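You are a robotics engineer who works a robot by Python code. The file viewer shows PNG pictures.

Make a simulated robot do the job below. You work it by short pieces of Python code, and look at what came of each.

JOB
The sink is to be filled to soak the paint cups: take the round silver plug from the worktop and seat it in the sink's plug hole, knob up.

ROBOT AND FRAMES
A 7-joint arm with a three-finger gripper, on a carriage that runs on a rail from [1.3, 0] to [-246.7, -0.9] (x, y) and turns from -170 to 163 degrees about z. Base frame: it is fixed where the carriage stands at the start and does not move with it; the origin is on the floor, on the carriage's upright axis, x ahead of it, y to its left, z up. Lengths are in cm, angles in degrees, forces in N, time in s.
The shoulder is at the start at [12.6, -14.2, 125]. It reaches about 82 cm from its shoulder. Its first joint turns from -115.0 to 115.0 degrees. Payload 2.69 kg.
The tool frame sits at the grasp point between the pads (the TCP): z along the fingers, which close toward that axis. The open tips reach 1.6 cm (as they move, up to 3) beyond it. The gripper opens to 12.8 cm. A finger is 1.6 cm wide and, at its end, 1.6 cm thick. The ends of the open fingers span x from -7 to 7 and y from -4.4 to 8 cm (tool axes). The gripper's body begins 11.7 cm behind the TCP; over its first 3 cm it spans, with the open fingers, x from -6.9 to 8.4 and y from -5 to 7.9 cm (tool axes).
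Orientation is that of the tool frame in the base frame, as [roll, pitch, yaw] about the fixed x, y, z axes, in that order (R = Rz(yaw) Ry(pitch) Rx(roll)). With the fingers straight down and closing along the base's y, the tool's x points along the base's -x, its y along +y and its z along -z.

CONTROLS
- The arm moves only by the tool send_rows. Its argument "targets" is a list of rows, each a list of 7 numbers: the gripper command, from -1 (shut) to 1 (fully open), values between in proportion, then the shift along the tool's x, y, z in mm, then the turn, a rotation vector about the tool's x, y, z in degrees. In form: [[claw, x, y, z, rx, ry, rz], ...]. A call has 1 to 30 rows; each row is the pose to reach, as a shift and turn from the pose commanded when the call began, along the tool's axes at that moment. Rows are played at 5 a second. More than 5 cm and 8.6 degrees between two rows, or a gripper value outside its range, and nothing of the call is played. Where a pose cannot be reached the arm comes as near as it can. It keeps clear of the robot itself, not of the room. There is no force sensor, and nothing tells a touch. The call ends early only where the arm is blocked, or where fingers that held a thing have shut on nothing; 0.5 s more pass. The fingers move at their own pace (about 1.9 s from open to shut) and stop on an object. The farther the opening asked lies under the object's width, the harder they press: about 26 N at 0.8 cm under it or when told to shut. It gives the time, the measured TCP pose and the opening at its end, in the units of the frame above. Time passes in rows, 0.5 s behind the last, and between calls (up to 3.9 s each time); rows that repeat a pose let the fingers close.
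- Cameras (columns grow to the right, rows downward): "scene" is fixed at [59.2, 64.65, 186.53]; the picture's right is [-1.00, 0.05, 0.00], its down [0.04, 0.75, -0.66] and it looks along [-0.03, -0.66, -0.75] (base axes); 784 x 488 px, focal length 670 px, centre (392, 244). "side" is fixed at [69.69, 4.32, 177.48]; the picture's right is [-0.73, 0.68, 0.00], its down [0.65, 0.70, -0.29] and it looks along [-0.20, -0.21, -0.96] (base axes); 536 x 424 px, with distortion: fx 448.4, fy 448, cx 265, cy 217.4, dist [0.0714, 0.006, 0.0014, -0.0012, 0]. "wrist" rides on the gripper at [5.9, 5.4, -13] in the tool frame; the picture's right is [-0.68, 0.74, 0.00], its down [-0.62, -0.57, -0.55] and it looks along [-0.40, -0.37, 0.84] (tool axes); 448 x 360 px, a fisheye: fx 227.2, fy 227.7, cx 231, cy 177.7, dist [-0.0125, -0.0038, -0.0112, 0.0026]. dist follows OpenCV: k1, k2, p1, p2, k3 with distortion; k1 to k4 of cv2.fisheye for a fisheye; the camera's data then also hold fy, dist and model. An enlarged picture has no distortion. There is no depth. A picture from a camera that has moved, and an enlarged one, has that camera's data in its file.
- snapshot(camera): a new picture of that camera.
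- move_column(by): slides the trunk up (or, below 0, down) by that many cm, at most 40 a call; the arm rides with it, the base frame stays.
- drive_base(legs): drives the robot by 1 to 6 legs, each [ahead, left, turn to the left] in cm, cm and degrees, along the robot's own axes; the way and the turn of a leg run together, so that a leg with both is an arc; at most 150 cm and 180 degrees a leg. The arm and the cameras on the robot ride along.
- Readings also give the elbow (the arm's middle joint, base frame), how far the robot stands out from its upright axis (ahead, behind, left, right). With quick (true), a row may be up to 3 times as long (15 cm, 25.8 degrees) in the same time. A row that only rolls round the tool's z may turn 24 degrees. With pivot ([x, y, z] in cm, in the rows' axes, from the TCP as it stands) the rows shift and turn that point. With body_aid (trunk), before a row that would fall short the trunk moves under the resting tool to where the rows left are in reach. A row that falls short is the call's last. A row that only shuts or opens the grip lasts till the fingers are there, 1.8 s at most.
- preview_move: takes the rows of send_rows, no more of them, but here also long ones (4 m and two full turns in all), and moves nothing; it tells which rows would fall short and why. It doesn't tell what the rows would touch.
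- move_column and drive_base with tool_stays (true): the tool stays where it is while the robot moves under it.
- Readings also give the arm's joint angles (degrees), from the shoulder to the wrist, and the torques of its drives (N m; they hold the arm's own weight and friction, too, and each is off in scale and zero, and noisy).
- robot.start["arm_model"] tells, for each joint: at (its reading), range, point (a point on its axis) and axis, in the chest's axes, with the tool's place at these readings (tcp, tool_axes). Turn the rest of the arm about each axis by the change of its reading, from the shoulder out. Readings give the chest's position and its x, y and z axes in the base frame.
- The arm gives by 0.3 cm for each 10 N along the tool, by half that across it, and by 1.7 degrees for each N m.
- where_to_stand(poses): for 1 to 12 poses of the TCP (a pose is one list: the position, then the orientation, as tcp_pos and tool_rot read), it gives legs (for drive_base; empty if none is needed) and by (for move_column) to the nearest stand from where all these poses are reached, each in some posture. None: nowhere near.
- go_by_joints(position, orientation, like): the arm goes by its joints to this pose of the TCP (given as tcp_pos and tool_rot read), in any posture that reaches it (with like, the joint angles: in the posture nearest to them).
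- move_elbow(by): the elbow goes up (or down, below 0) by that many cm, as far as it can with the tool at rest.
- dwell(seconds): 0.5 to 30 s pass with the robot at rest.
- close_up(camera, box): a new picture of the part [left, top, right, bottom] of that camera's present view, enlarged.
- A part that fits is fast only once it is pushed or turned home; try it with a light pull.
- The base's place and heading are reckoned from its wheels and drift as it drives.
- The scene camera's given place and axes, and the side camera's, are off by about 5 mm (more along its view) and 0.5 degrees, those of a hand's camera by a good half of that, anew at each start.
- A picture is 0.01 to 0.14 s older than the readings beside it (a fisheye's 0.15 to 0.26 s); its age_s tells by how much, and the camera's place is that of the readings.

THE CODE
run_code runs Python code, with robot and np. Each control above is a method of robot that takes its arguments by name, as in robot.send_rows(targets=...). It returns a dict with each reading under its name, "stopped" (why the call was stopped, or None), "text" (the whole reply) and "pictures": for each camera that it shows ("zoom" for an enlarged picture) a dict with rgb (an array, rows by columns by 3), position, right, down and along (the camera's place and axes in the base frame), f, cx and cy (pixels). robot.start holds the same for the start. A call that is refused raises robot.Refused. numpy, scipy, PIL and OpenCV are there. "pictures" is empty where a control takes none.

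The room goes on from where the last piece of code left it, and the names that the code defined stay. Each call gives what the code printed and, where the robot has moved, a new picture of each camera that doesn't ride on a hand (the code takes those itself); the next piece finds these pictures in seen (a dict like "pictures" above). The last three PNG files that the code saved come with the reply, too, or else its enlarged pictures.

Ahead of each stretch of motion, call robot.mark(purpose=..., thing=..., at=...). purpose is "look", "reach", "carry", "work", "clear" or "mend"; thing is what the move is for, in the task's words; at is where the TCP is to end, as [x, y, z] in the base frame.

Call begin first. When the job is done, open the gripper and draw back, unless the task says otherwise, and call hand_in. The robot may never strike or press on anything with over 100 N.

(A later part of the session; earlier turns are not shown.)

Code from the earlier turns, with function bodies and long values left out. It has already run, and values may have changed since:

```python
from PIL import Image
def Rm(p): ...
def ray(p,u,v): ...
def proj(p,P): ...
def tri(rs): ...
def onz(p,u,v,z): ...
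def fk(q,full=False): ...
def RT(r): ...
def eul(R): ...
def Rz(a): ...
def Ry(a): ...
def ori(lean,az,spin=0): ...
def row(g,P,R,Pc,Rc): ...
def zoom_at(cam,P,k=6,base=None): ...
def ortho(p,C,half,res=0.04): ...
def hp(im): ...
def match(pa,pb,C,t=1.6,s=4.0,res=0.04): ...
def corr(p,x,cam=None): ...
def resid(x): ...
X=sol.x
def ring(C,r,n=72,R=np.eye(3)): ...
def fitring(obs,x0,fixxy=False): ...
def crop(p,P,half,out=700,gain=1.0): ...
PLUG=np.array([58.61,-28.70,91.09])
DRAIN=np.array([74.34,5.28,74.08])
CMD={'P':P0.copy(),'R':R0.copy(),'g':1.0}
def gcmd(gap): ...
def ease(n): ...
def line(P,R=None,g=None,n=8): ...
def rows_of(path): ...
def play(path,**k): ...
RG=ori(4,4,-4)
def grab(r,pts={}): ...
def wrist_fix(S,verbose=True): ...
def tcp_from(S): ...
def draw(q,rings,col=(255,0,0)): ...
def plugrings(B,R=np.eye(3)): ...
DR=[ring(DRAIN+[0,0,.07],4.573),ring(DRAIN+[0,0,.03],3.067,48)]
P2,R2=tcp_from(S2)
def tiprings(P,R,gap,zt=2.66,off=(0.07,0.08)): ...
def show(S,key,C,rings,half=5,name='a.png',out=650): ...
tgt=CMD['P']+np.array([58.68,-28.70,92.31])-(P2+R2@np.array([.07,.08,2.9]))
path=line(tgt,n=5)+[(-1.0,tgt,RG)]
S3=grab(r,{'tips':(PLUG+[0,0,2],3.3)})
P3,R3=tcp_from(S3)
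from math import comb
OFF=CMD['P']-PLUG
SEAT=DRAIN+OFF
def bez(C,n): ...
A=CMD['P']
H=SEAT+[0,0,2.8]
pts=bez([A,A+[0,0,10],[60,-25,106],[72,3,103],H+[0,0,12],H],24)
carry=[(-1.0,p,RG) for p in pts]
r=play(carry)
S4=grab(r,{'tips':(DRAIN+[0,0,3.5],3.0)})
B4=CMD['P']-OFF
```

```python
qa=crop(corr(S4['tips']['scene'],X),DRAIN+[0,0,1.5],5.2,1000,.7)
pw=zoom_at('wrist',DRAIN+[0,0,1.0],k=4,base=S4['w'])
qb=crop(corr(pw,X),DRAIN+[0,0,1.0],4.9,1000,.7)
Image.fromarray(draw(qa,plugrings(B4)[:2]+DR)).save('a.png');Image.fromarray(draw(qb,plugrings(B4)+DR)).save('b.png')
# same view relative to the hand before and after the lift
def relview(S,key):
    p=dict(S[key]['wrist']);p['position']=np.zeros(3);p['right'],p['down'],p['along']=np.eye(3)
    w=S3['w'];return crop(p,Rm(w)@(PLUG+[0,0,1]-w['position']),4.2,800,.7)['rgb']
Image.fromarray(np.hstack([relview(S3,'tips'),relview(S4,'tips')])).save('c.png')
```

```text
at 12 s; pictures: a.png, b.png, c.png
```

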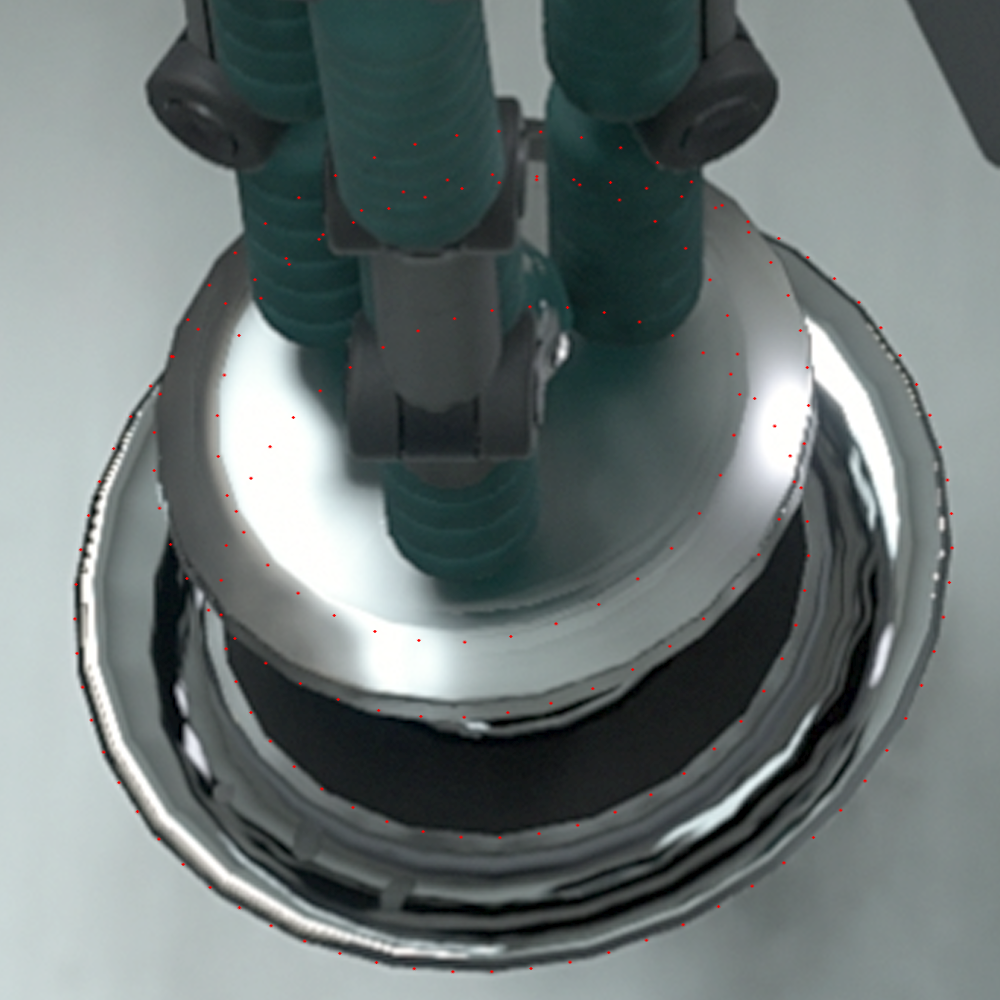

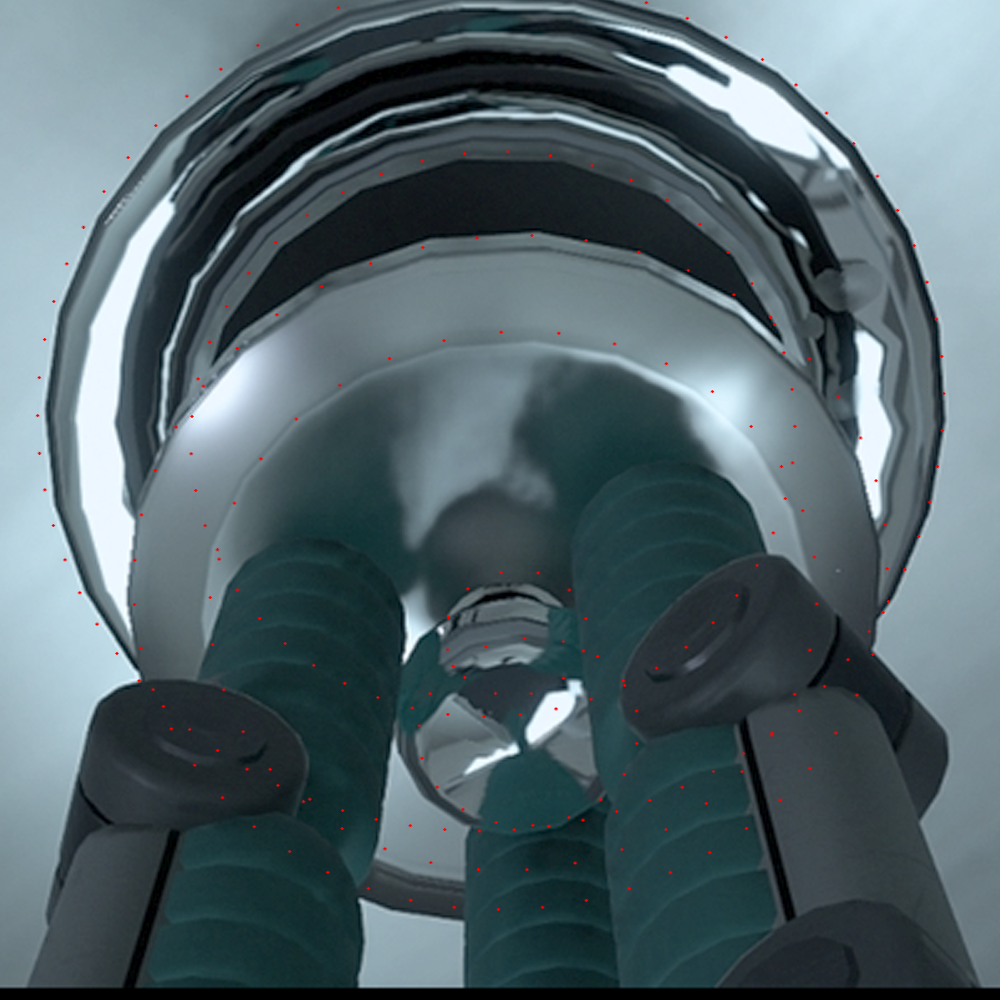

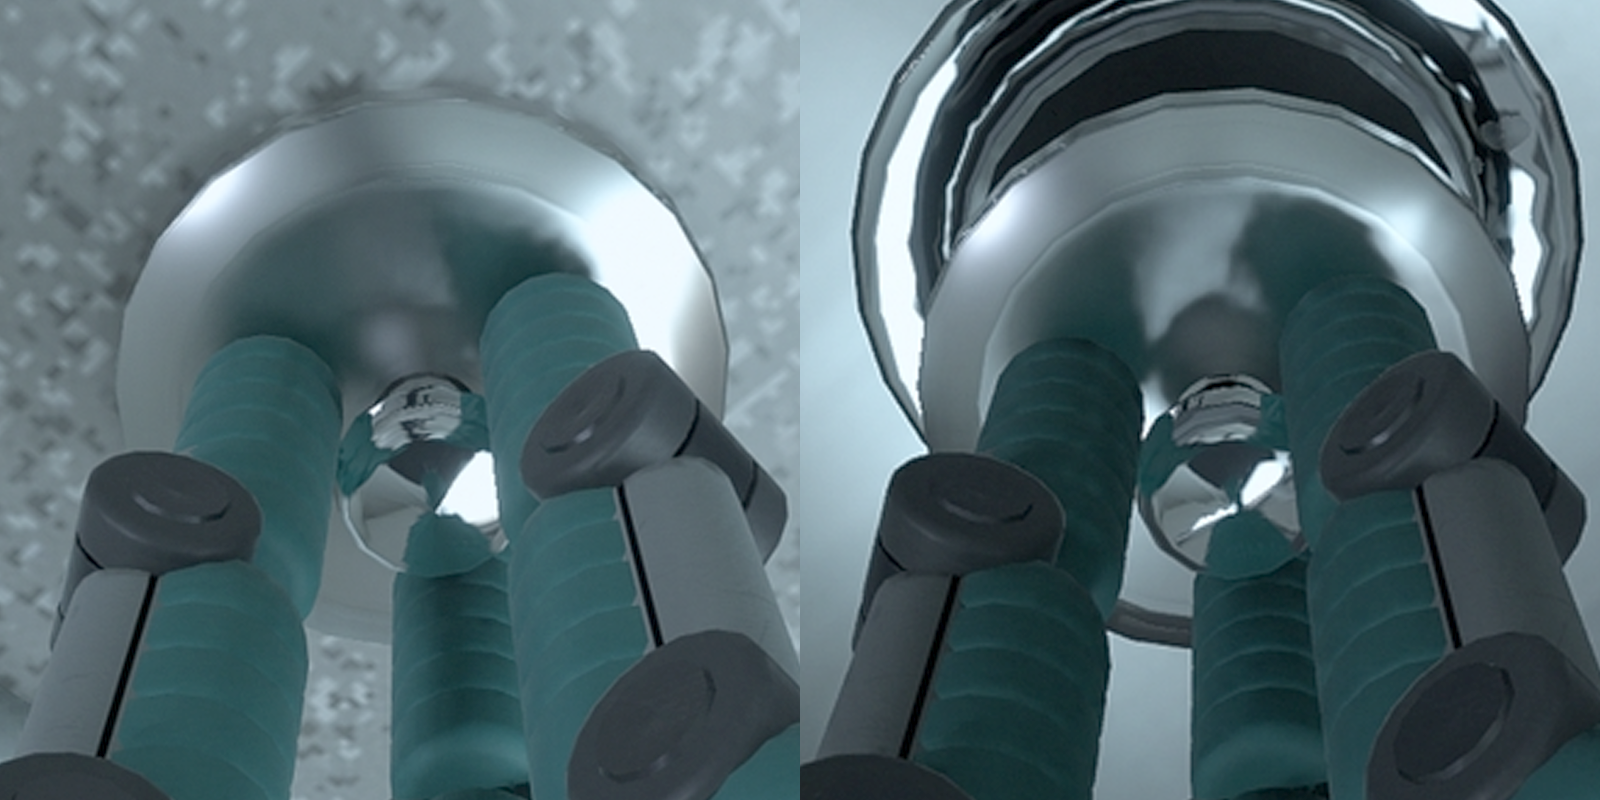

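```python
SEAT2=SEAT+[0.05,0.07,-0.25]
robot.mark(purpose='carry',thing='the round silver plug',at=list(map(float,SEAT2)))
r=play(line(SEAT2,n=8))
S5=grab(r,{'tips':(DRAIN+[0,0,1.0],3.0)})
show(S5,'tips',DRAIN+[0,0,0.5],plugrings(DRAIN)+DR,5.5)
qa=crop(corr(S5['tips']['scene'],X),DRAIN+[0,0,0.5],5.2,1000,.7)
Image.fromarray(draw(qa,plugrings(DRAIN)[:2]+DR[:1])).save('b.png')
Image.fromarray(np.hstack([relview(S4,'tips'),relview(S5,'tips')])).save('c.png')
```

```text
clock: 14.2
tcp_pos: [74.51, 5.2, 78.13]
tool_rot: [179.5, 4.0, 180.0]
finger_gap: 2.06
joint angles: [9.9, -18.4, 79.2, 34.1, -20.7, 73.8, -11.9]
joint torques: [0.14, -0.2, -15.49, -4.81, -0.09, 0.03, 0.0]
elbow: [50.17, 1.48, 111.97]
joints allow a turn about the tool's z of: [180.0, -160.0]
trunk travel left (down, up): [-71.7, 27.3]
robot x, y, heading: [-0.19, -0.25, 0.2]
stands out: [80.5, 267.7, 23.2, 21.8]
chest position: [-0.05, 0.06, 110.1]
chest axes: [[1.0, 0.0, 0.0004], [0.0, 1.0, 0.0001], [-0.0004, -0.0001, 1.0]]
stopped None cmd [74.478  5.317 77.898] [179.721   3.99  179.99 ]
at 14 s; pictures: scene, side, a.png, b.png, c.png
```

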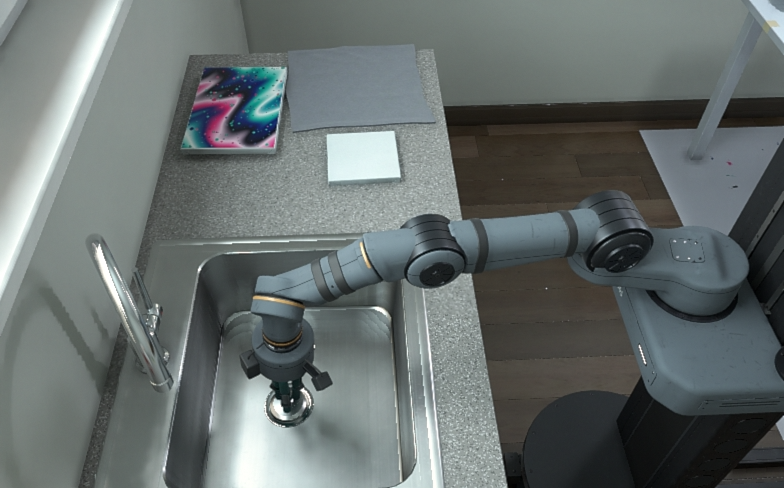

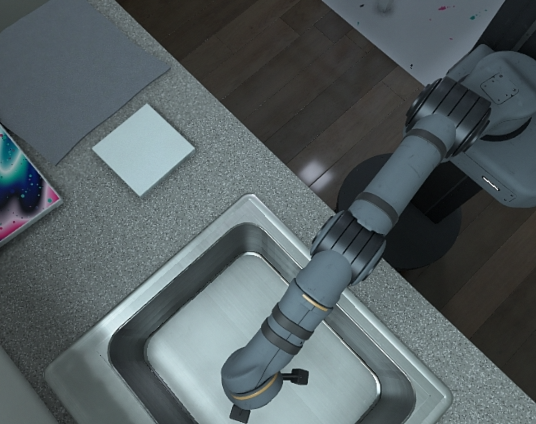

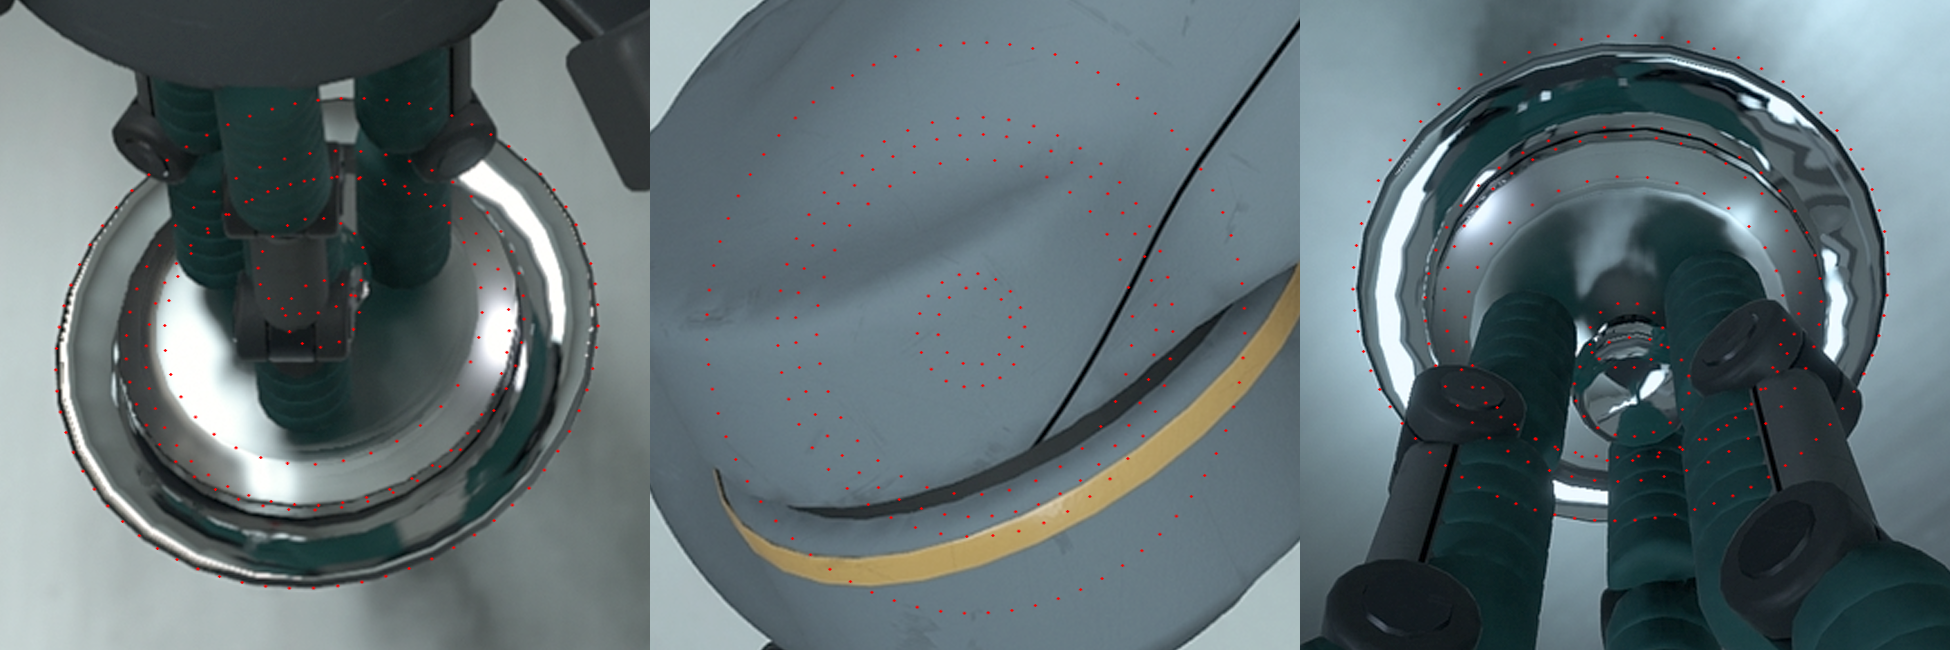

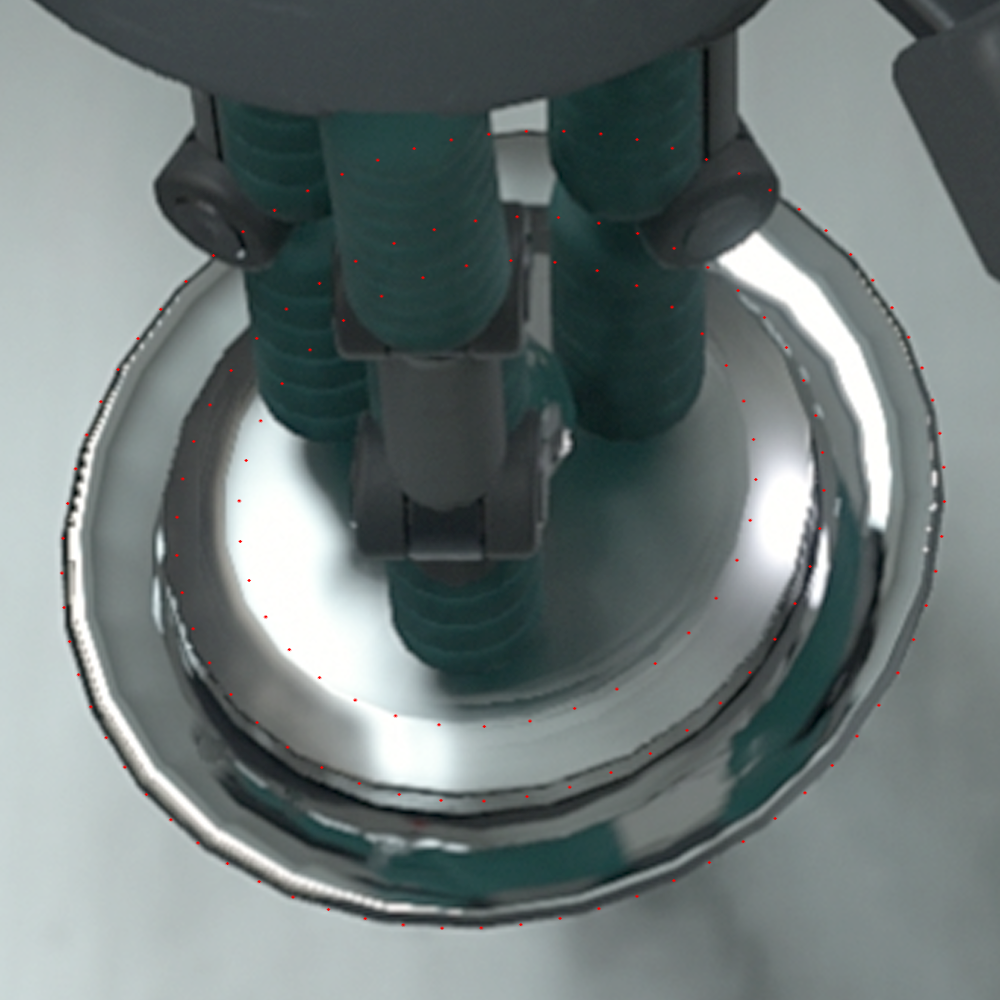

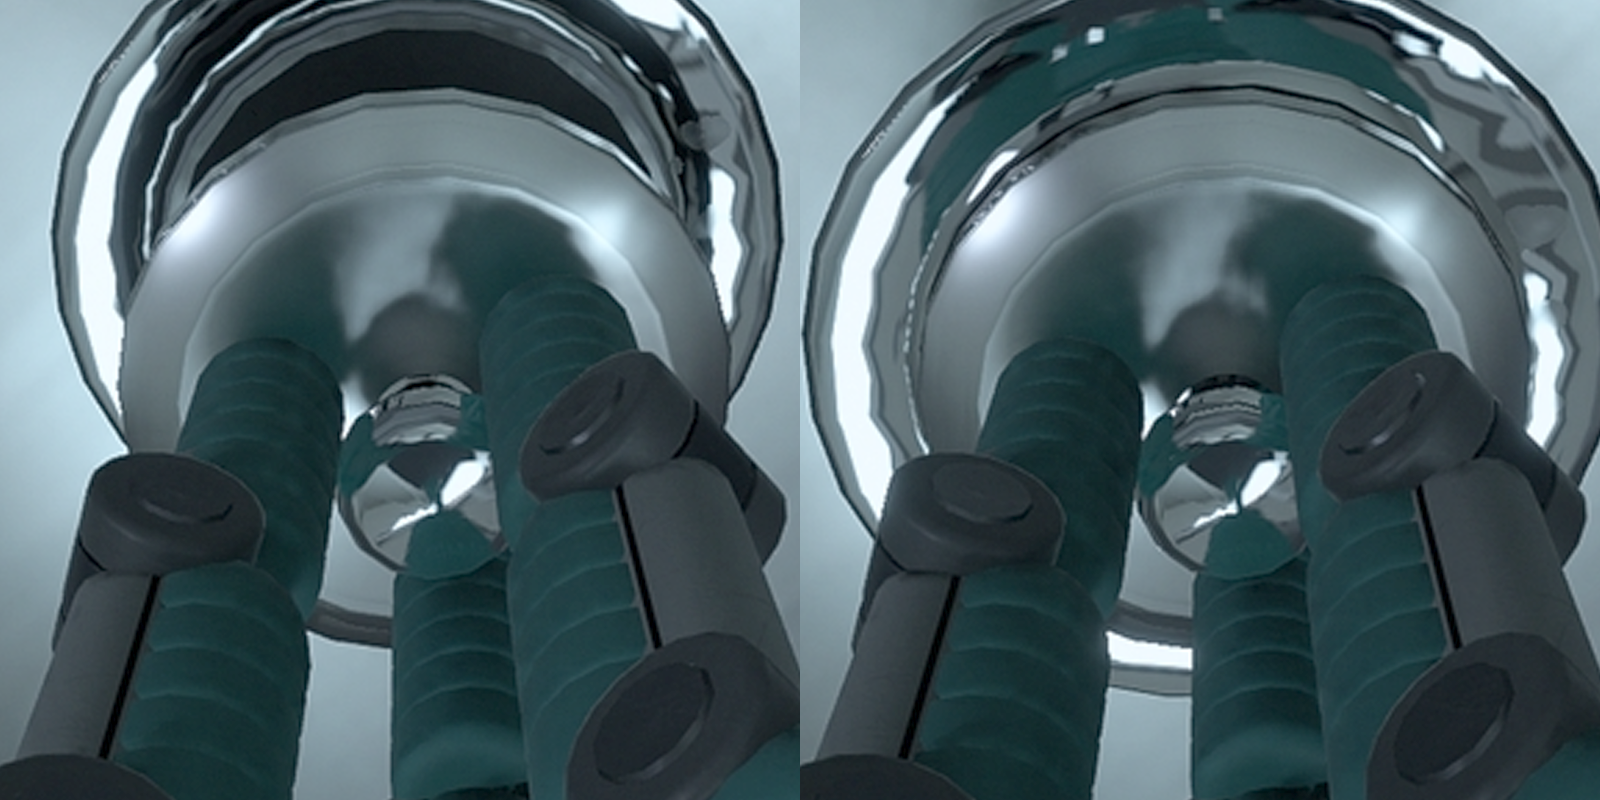

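```python
PRESS=SEAT+[-0.03,0.07,-0.75]
robot.mark(purpose='work',thing='the round silver plug',at=list(map(float,PRESS)))
r=play(line(PRESS,n=4))
S6=grab(r,{'tips':(DRAIN+[0,0,1.0],3.0)})
qa=crop(corr(S6['tips']['scene'],X),DRAIN+[0,0,0.5],5.2,1000,.7)
Image.fromarray(draw(qa,plugrings(DRAIN)[:2]+DR[:1])).save('b.png')
Image.fromarray(np.hstack([relview(S5,'tips'),relview(S6,'tips')])).save('c.png')
```

```text
clock: 15.1
tcp_pos: [74.55, 5.22, 78.1]
tool_rot: [179.3, 4.4, 179.8]
finger_gap: 2.06
joint angles: [10.1, -18.6, 79.3, 34.2, -20.4, 73.1, -11.6]
joint torques: [-0.21, -0.17, -12.16, -3.23, -0.08, 0.21, -0.06]
elbow: [49.84, 1.53, 111.59]
joints allow a turn about the tool's z of: [180.0, -160.0]
trunk travel left (down, up): [-71.7, 27.3]
robot x, y, heading: [-0.19, -0.25, 0.2]
stands out: [80.5, 267.7, 23.2, 21.8]
chest position: [-0.07, -0.04, 110.12]
chest axes: [[1.0, -0.0001, 0.0013], [0.0001, 1.0, 0.0002], [-0.0013, -0.0002, 1.0]]
stopped None cmd [74.398  5.317 77.398] [179.721   3.99  179.99 ]
at 15 s; pictures: scene, side, b.png, c.png
```

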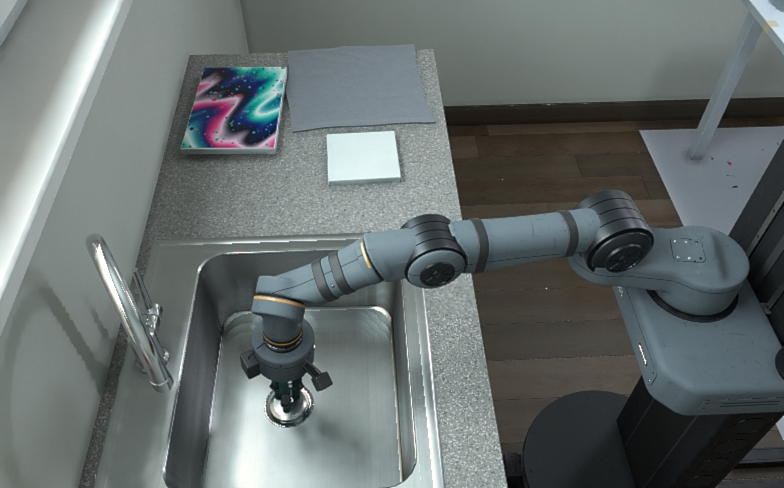

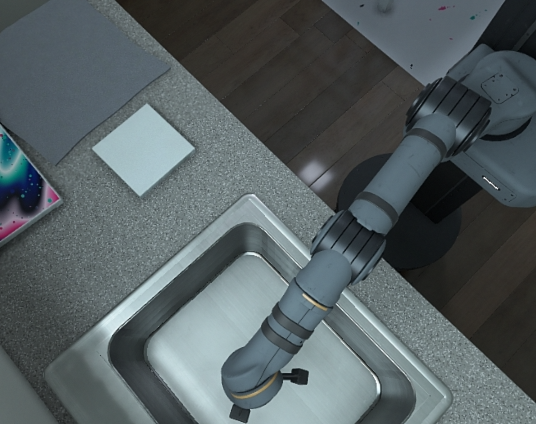

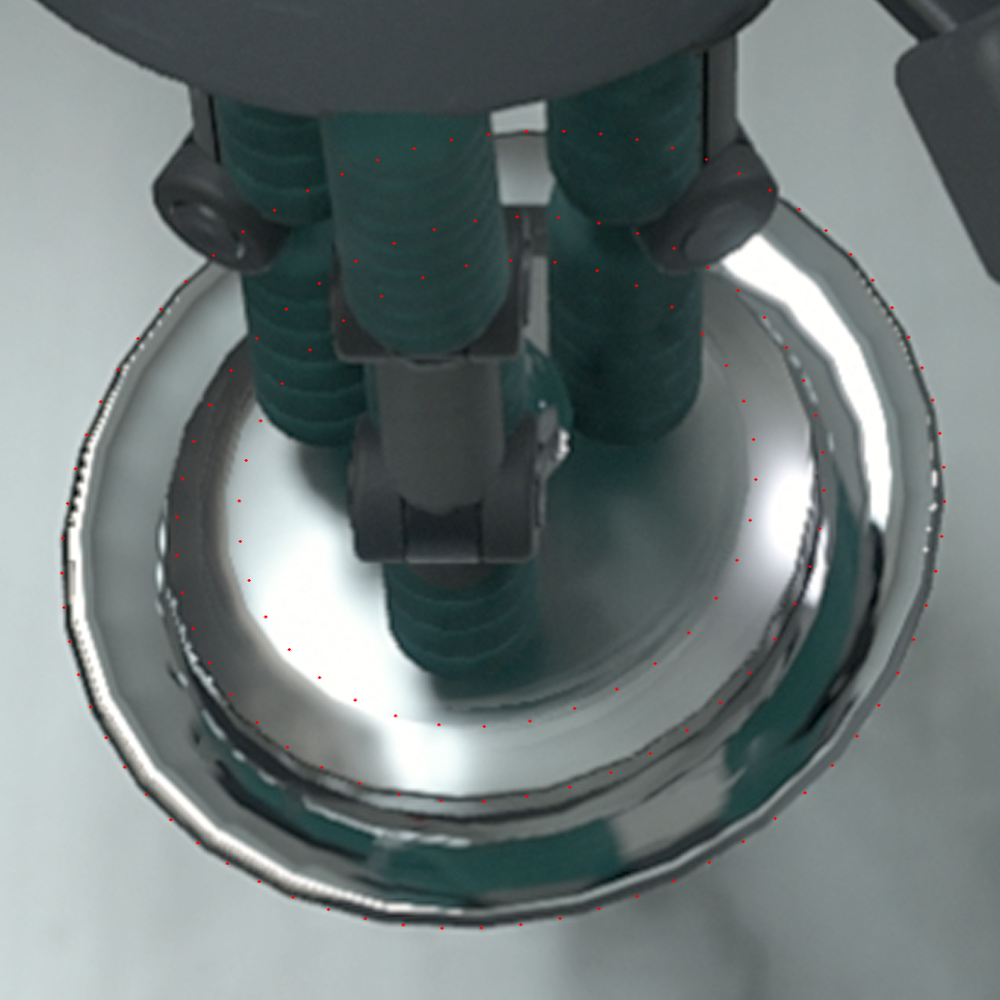

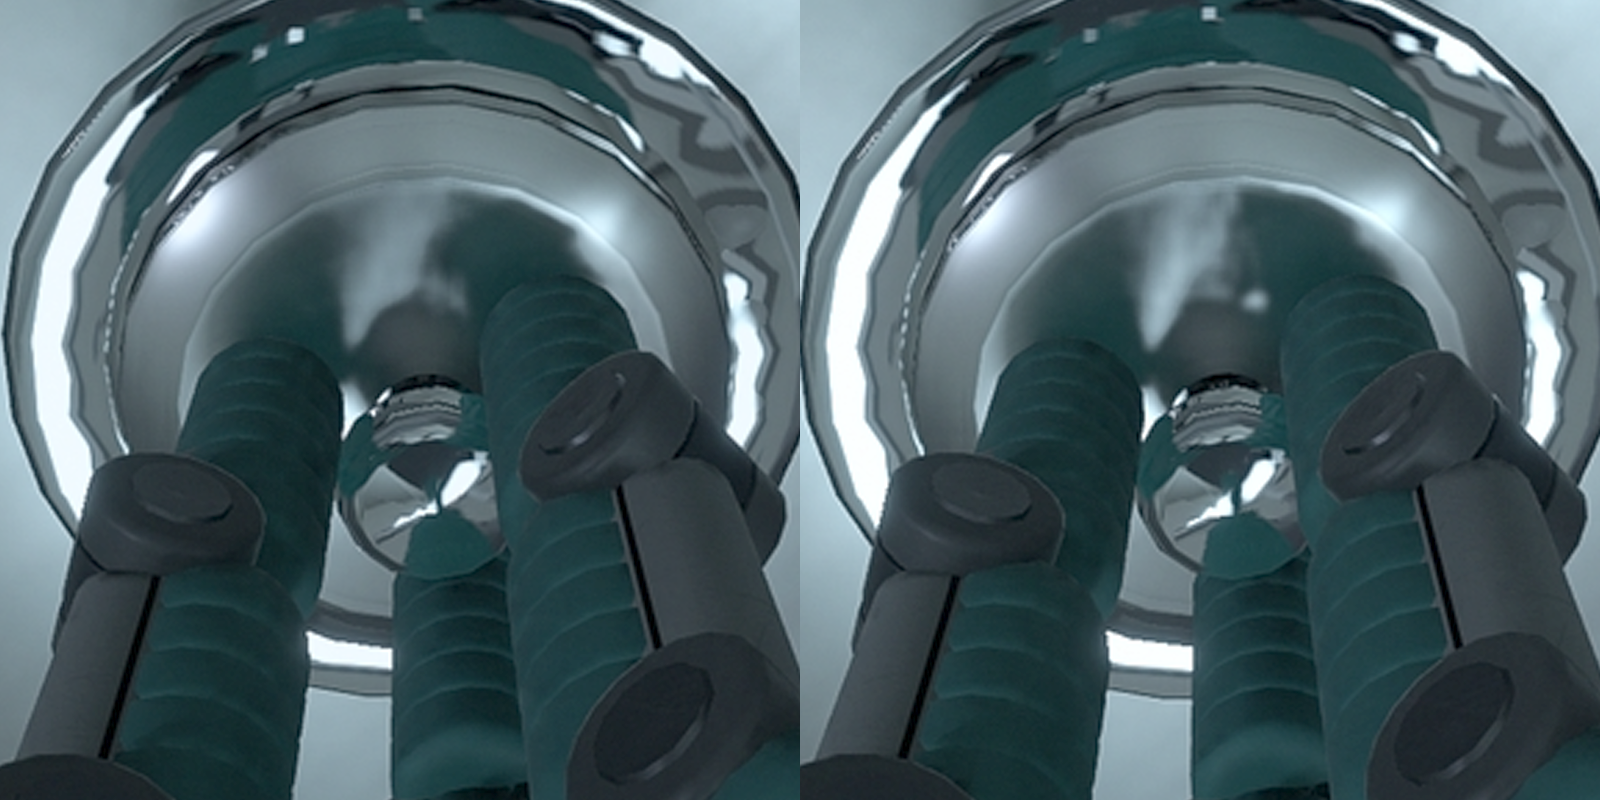

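```python
PULL=SEAT+[-0.03,0.07,0.30]
robot.mark(purpose='work',thing='the round silver plug',at=list(map(float,PULL)))
r=play(line(PULL,n=4))
S7=grab(r,{'tips':(DRAIN+[0,0,1.0],3.0)})
qa=crop(corr(S7['tips']['scene'],X),DRAIN+[0,0,0.5],5.2,1000,.7)
Image.fromarray(draw(qa,plugrings(DRAIN)[:2]+DR[:1])).save('b.png')
Image.fromarray(np.hstack([relview(S6,'tips'),relview(S7,'tips')])).save('c.png')
```

```text
clock: 16.3
tcp_pos: [74.46, 5.08, 78.37]
tool_rot: [179.7, 4.1, 179.9]
finger_gap: 2.06
joint angles: [10.5, -19.2, 78.3, 35.3, -20.7, 73.4, -11.6]
joint torques: [-0.35, 0.1, -17.65, -6.15, 0.01, -0.09, -0.01]
elbow: [49.87, 1.76, 112.64]
joints allow a turn about the tool's z of: [180.0, -160.0]
trunk travel left (down, up): [-71.7, 27.3]
robot x, y, heading: [-0.19, -0.25, 0.2]
stands out: [80.5, 267.7, 23.3, 21.8]
chest position: [0.03, -0.02, 110.0]
chest axes: [[1.0, 0.0, 0.0], [0.0, 1.0, 0.0], [0.0, 0.0, 1.0]]
stopped None cmd [74.398  5.317 78.448] [179.721   3.99  179.99 ]
at 16 s; pictures: scene, side, b.png, c.png
```

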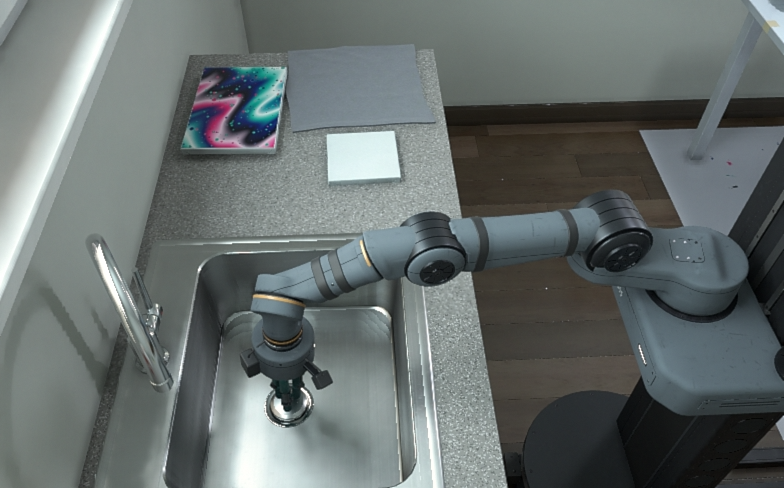

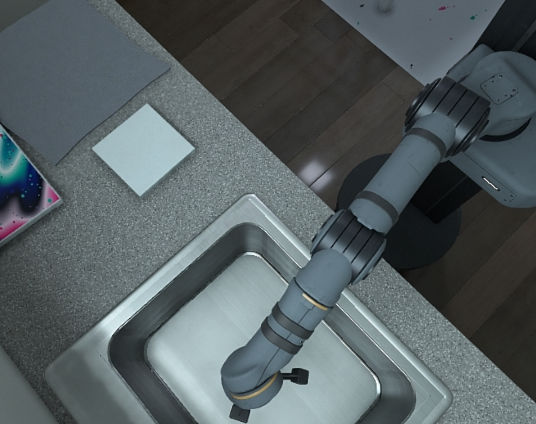

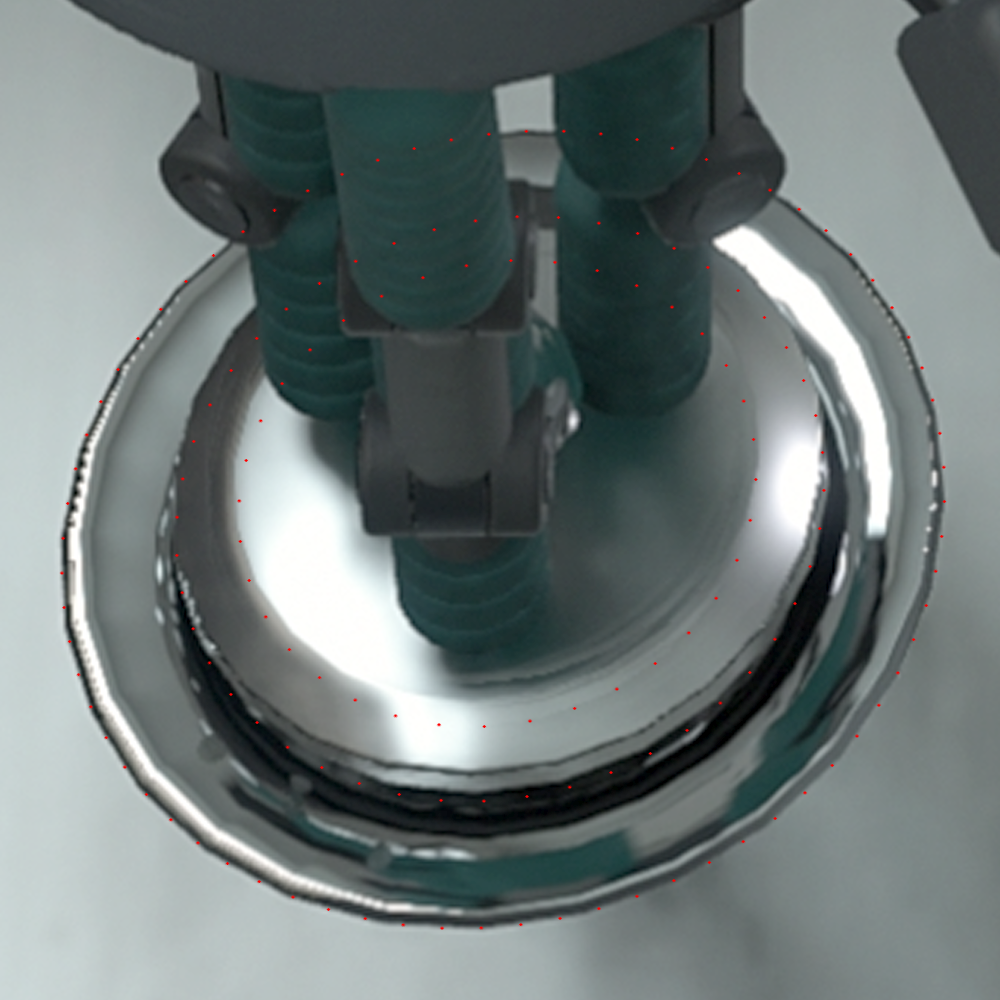

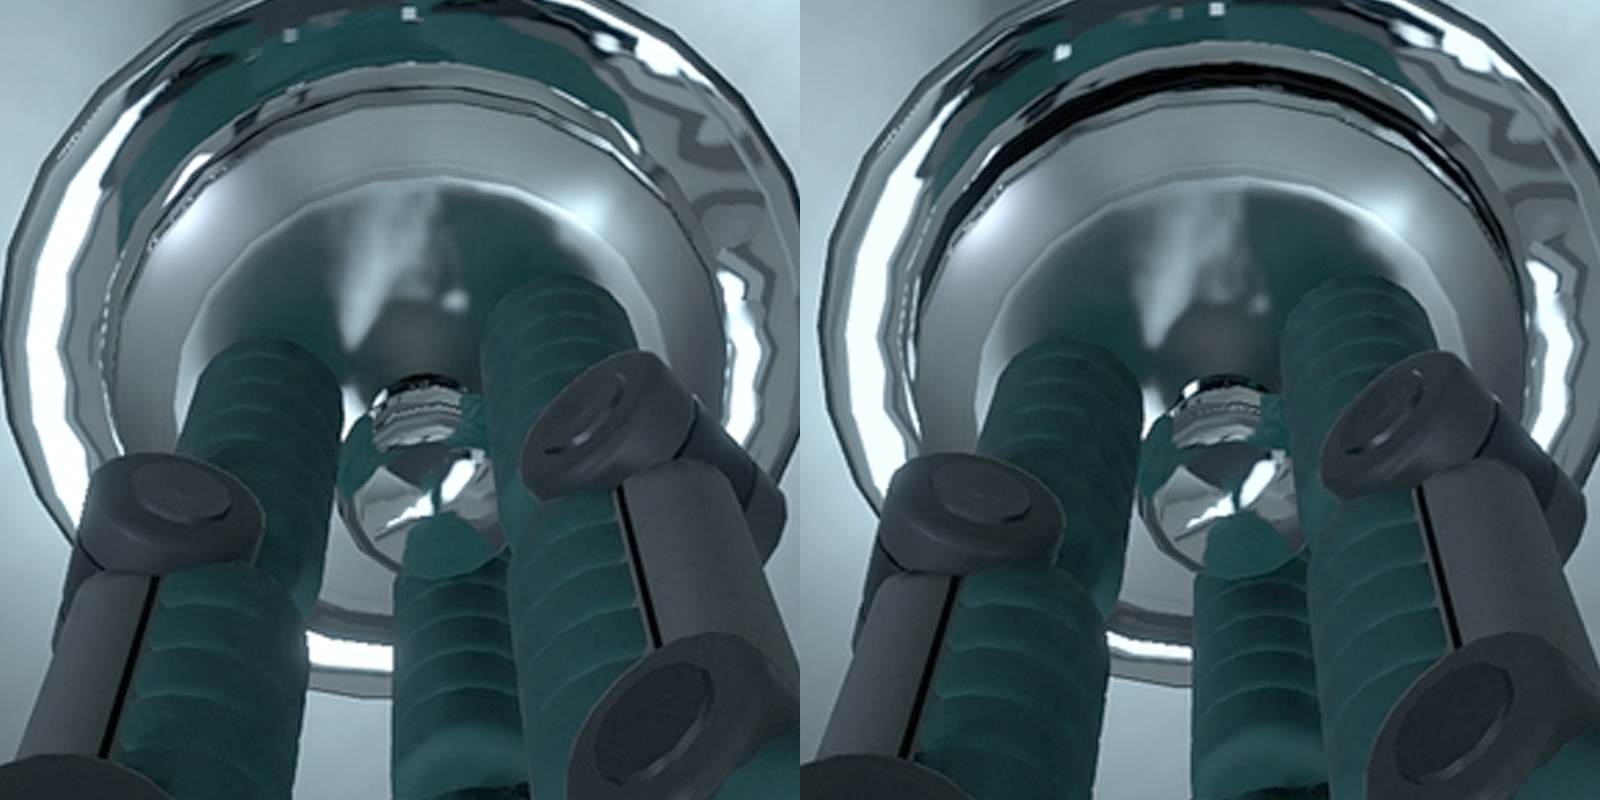

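```python
PRESS2=SEAT+[-0.04,0.10,-1.3]
robot.mark(purpose='work',thing='the round silver plug',at=list(map(float,PRESS2)))
r=play(line(PRESS2,n=7))
S8=grab(r,{'tips':(DRAIN+[0,0,1.0],3.0)})
qa=crop(corr(S8['tips']['scene'],X),DRAIN+[0,0,0.5],5.2,1000,.7)
Image.fromarray(draw(qa,plugrings(DRAIN)[:2]+DR[:1])).save('b.png')
Image.fromarray(np.hstack([relview(S6,'tips'),relview(S8,'tips')])).save('c.png')
```

```text
clock: 17.9
tcp_pos: [74.46, 5.16, 77.76]
tool_rot: [179.5, 4.2, 179.6]
finger_gap: 2.06
joint angles: [9.6, -18.0, 79.8, 34.0, -20.4, 73.1, -11.6]
joint torques: [-0.35, -0.85, -11.02, -3.09, 0.12, -0.65, -0.02]
elbow: [50.0, 1.54, 111.52]
joints allow a turn about the tool's z of: [180.0, -160.0]
trunk travel left (down, up): [-71.7, 27.3]
robot x, y, heading: [-0.19, -0.25, 0.2]
stands out: [80.4, 267.7, 23.2, 21.9]
chest position: [-0.32, 0.05, 110.01]
chest axes: [[1.0, 0.0, 0.002], [0.0, 1.0, 0.0002], [-0.002, -0.0002, 1.0]]
stopped None cmd [74.388  5.347 76.848] [179.721   3.99  179.99 ]
at 18 s; pictures: scene, side, b.png, c.png
```

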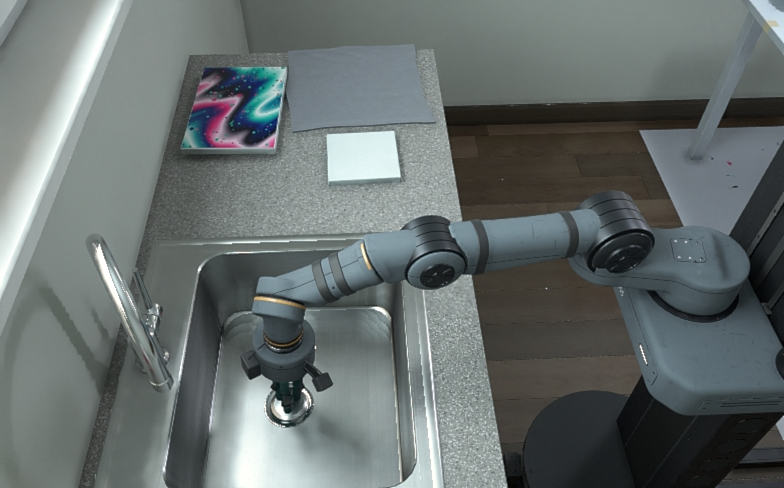

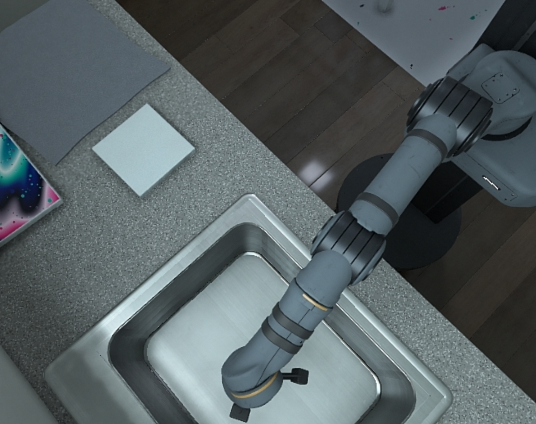

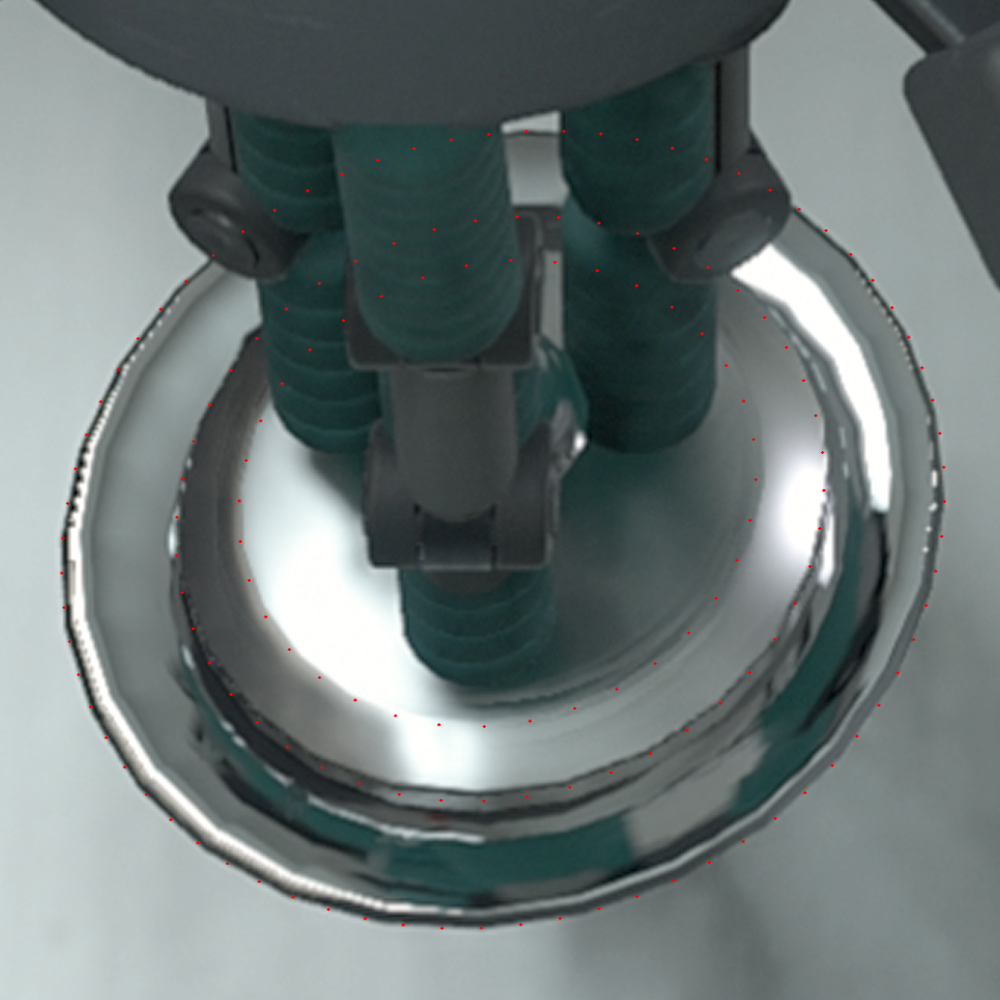

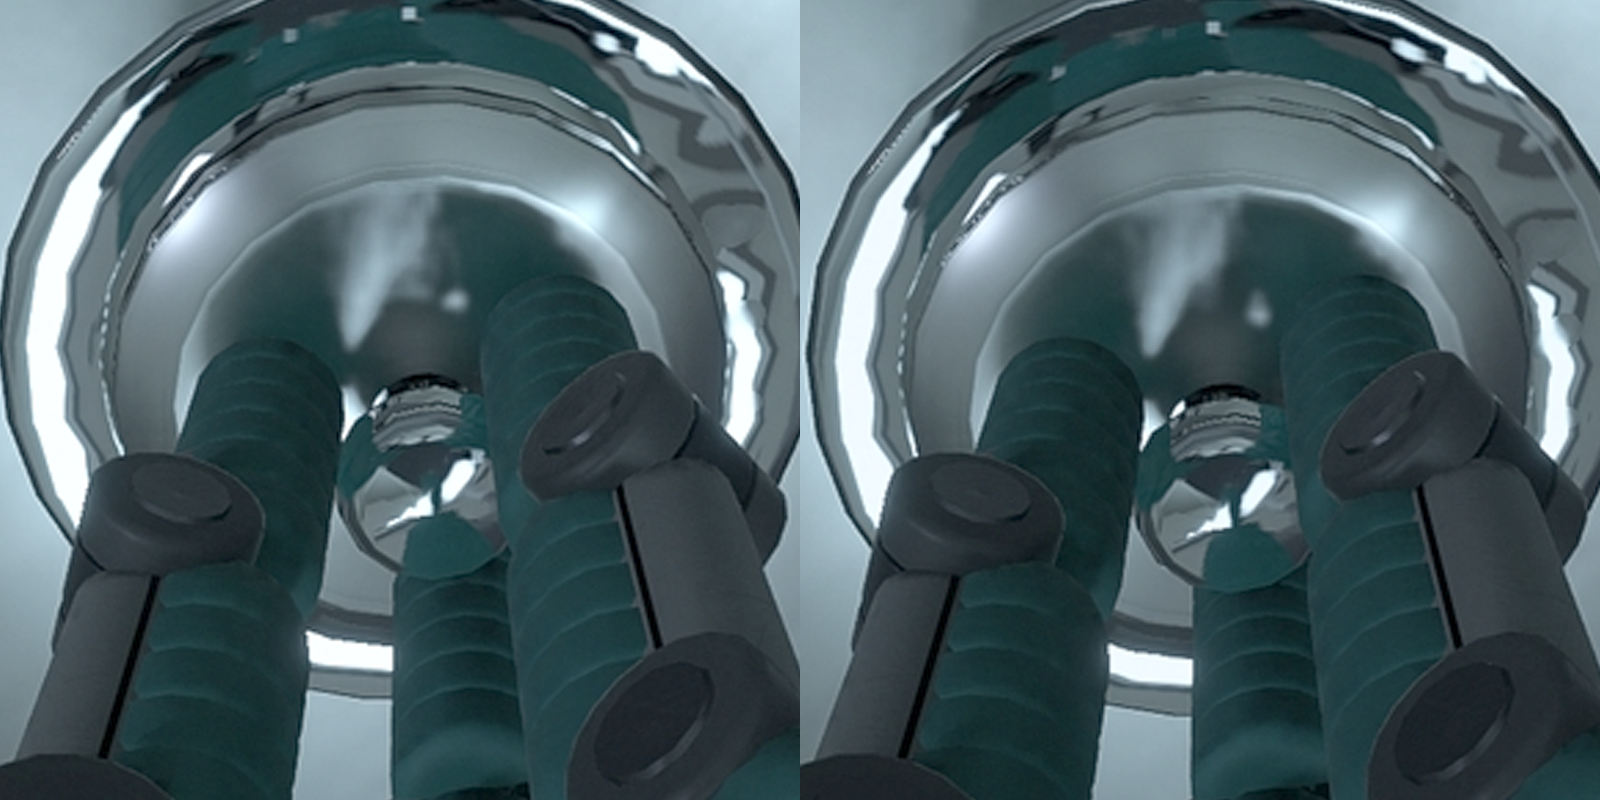

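```python
REL=np.array([PRESS2[0],PRESS2[1],77.95]);END=np.array([60,3,105.])
path=line(REL,n=3)+[(gcmd(3.0),REL,RG)]
pts=bez([REL,REL+[-.4,0,12],[71,5,103],END],16)
for p in pts:
    f=np.clip((p[2]-REL[2]-0.3)/24,0,1);path.append((gcmd(3.0)+(1-gcmd(3.0))*f,p,RG))
pv=robot.preview_move(targets=rows_of(path))['text'];print(pv)
assert pv.startswith('every row')
robot.mark(purpose='clear',thing='the round silver plug',at=list(map(float,END)))
r=play(path)
S9=grab(r,{'tips':(DRAIN+[0,0,1.0],6.0)})
show(S9,'tips',DRAIN+[0,0,0.5],plugrings(DRAIN)+DR[:1],5.3)
```

```text
every row is in reach
clock: 22.6
tcp_pos: [59.92, 2.83, 104.92]
tool_rot: [179.6, 3.8, -180.0]
finger_gap: 12.81
joint angles: [28.4, -43.2, 26.7, 74.7, -26.8, 89.0, -11.3]
joint torques: [0.22, -0.6, -12.47, -5.82, 0.06, -0.16, 0.06]
elbow: [35.57, -3.38, 134.05]
joints allow a turn about the tool's z of: [180.0, -160.0]
trunk travel left (down, up): [-71.7, 27.3]
robot x, y, heading: [-0.19, -0.25, 0.2]
stands out: [67.5, 267.7, 23.2, 21.8]
chest position: [0.07, 0.0, 110.04]
chest axes: [[1.0, 0.0, 0.0], [0.0, 1.0, 0.0], [0.0, 0.0, 1.0]]
stopped None cmd [ 60.   3. 105.] [179.721   3.99  179.99 ]
at 23 s; pictures: scene, side, a.png
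```

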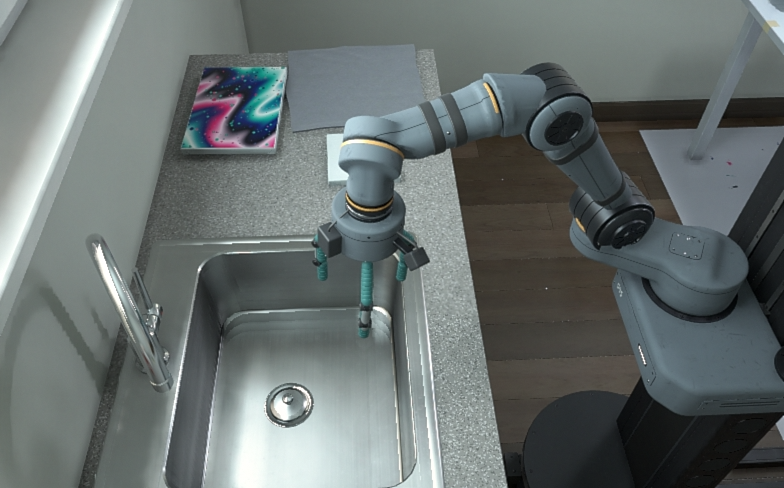

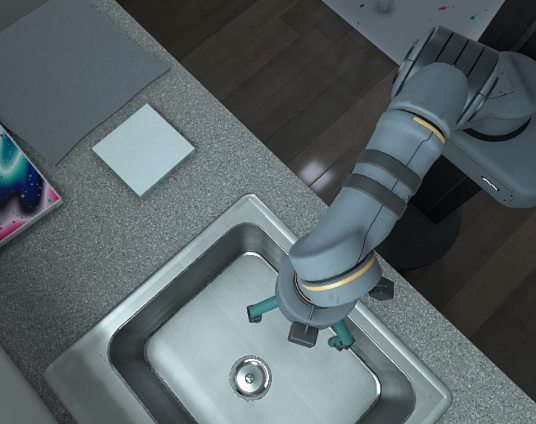

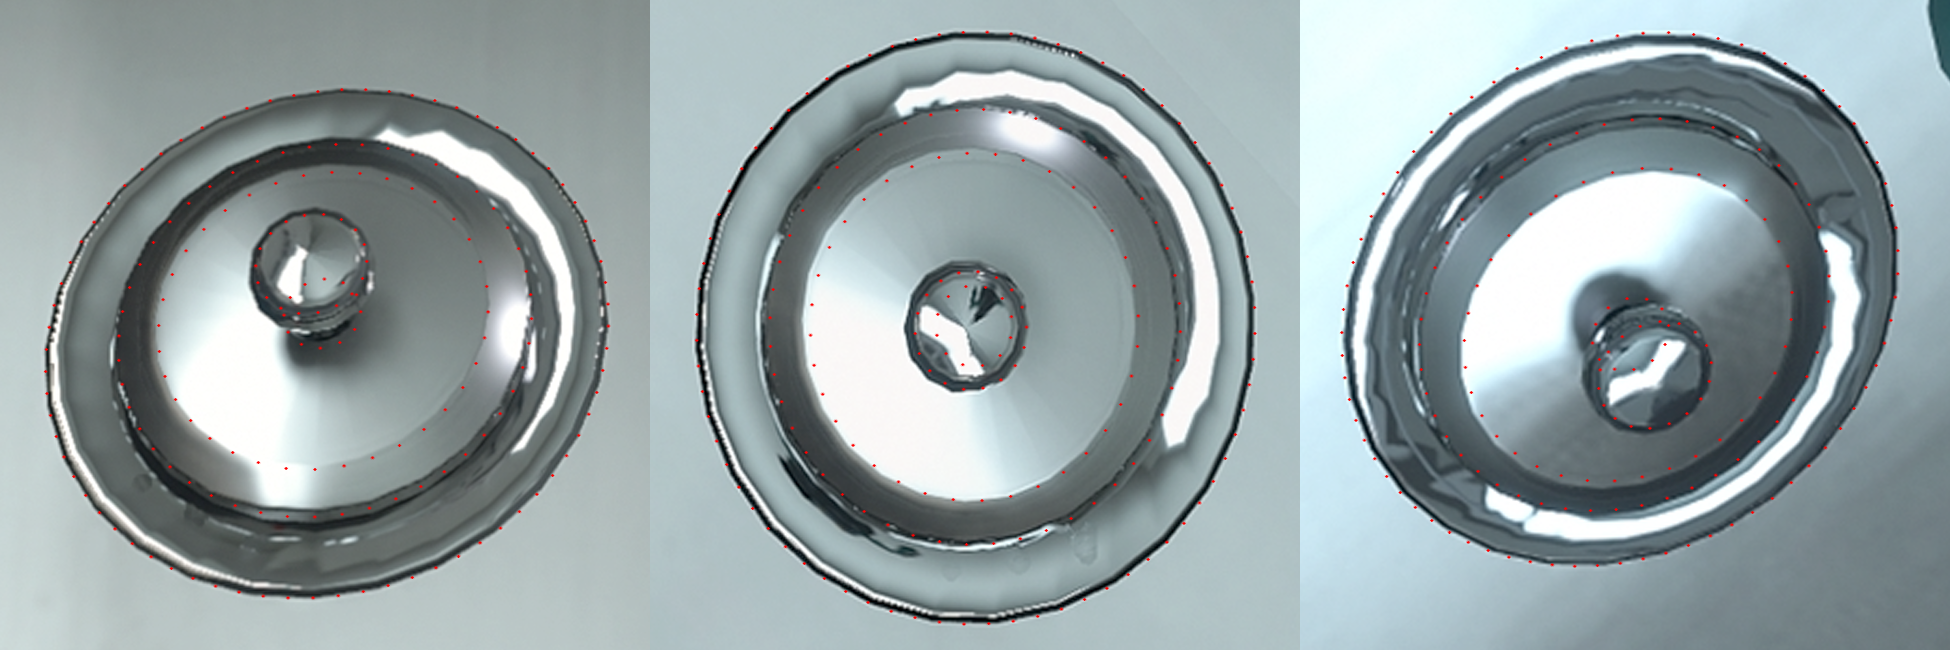

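Request:
hand_in()

```text
Handed in.
```

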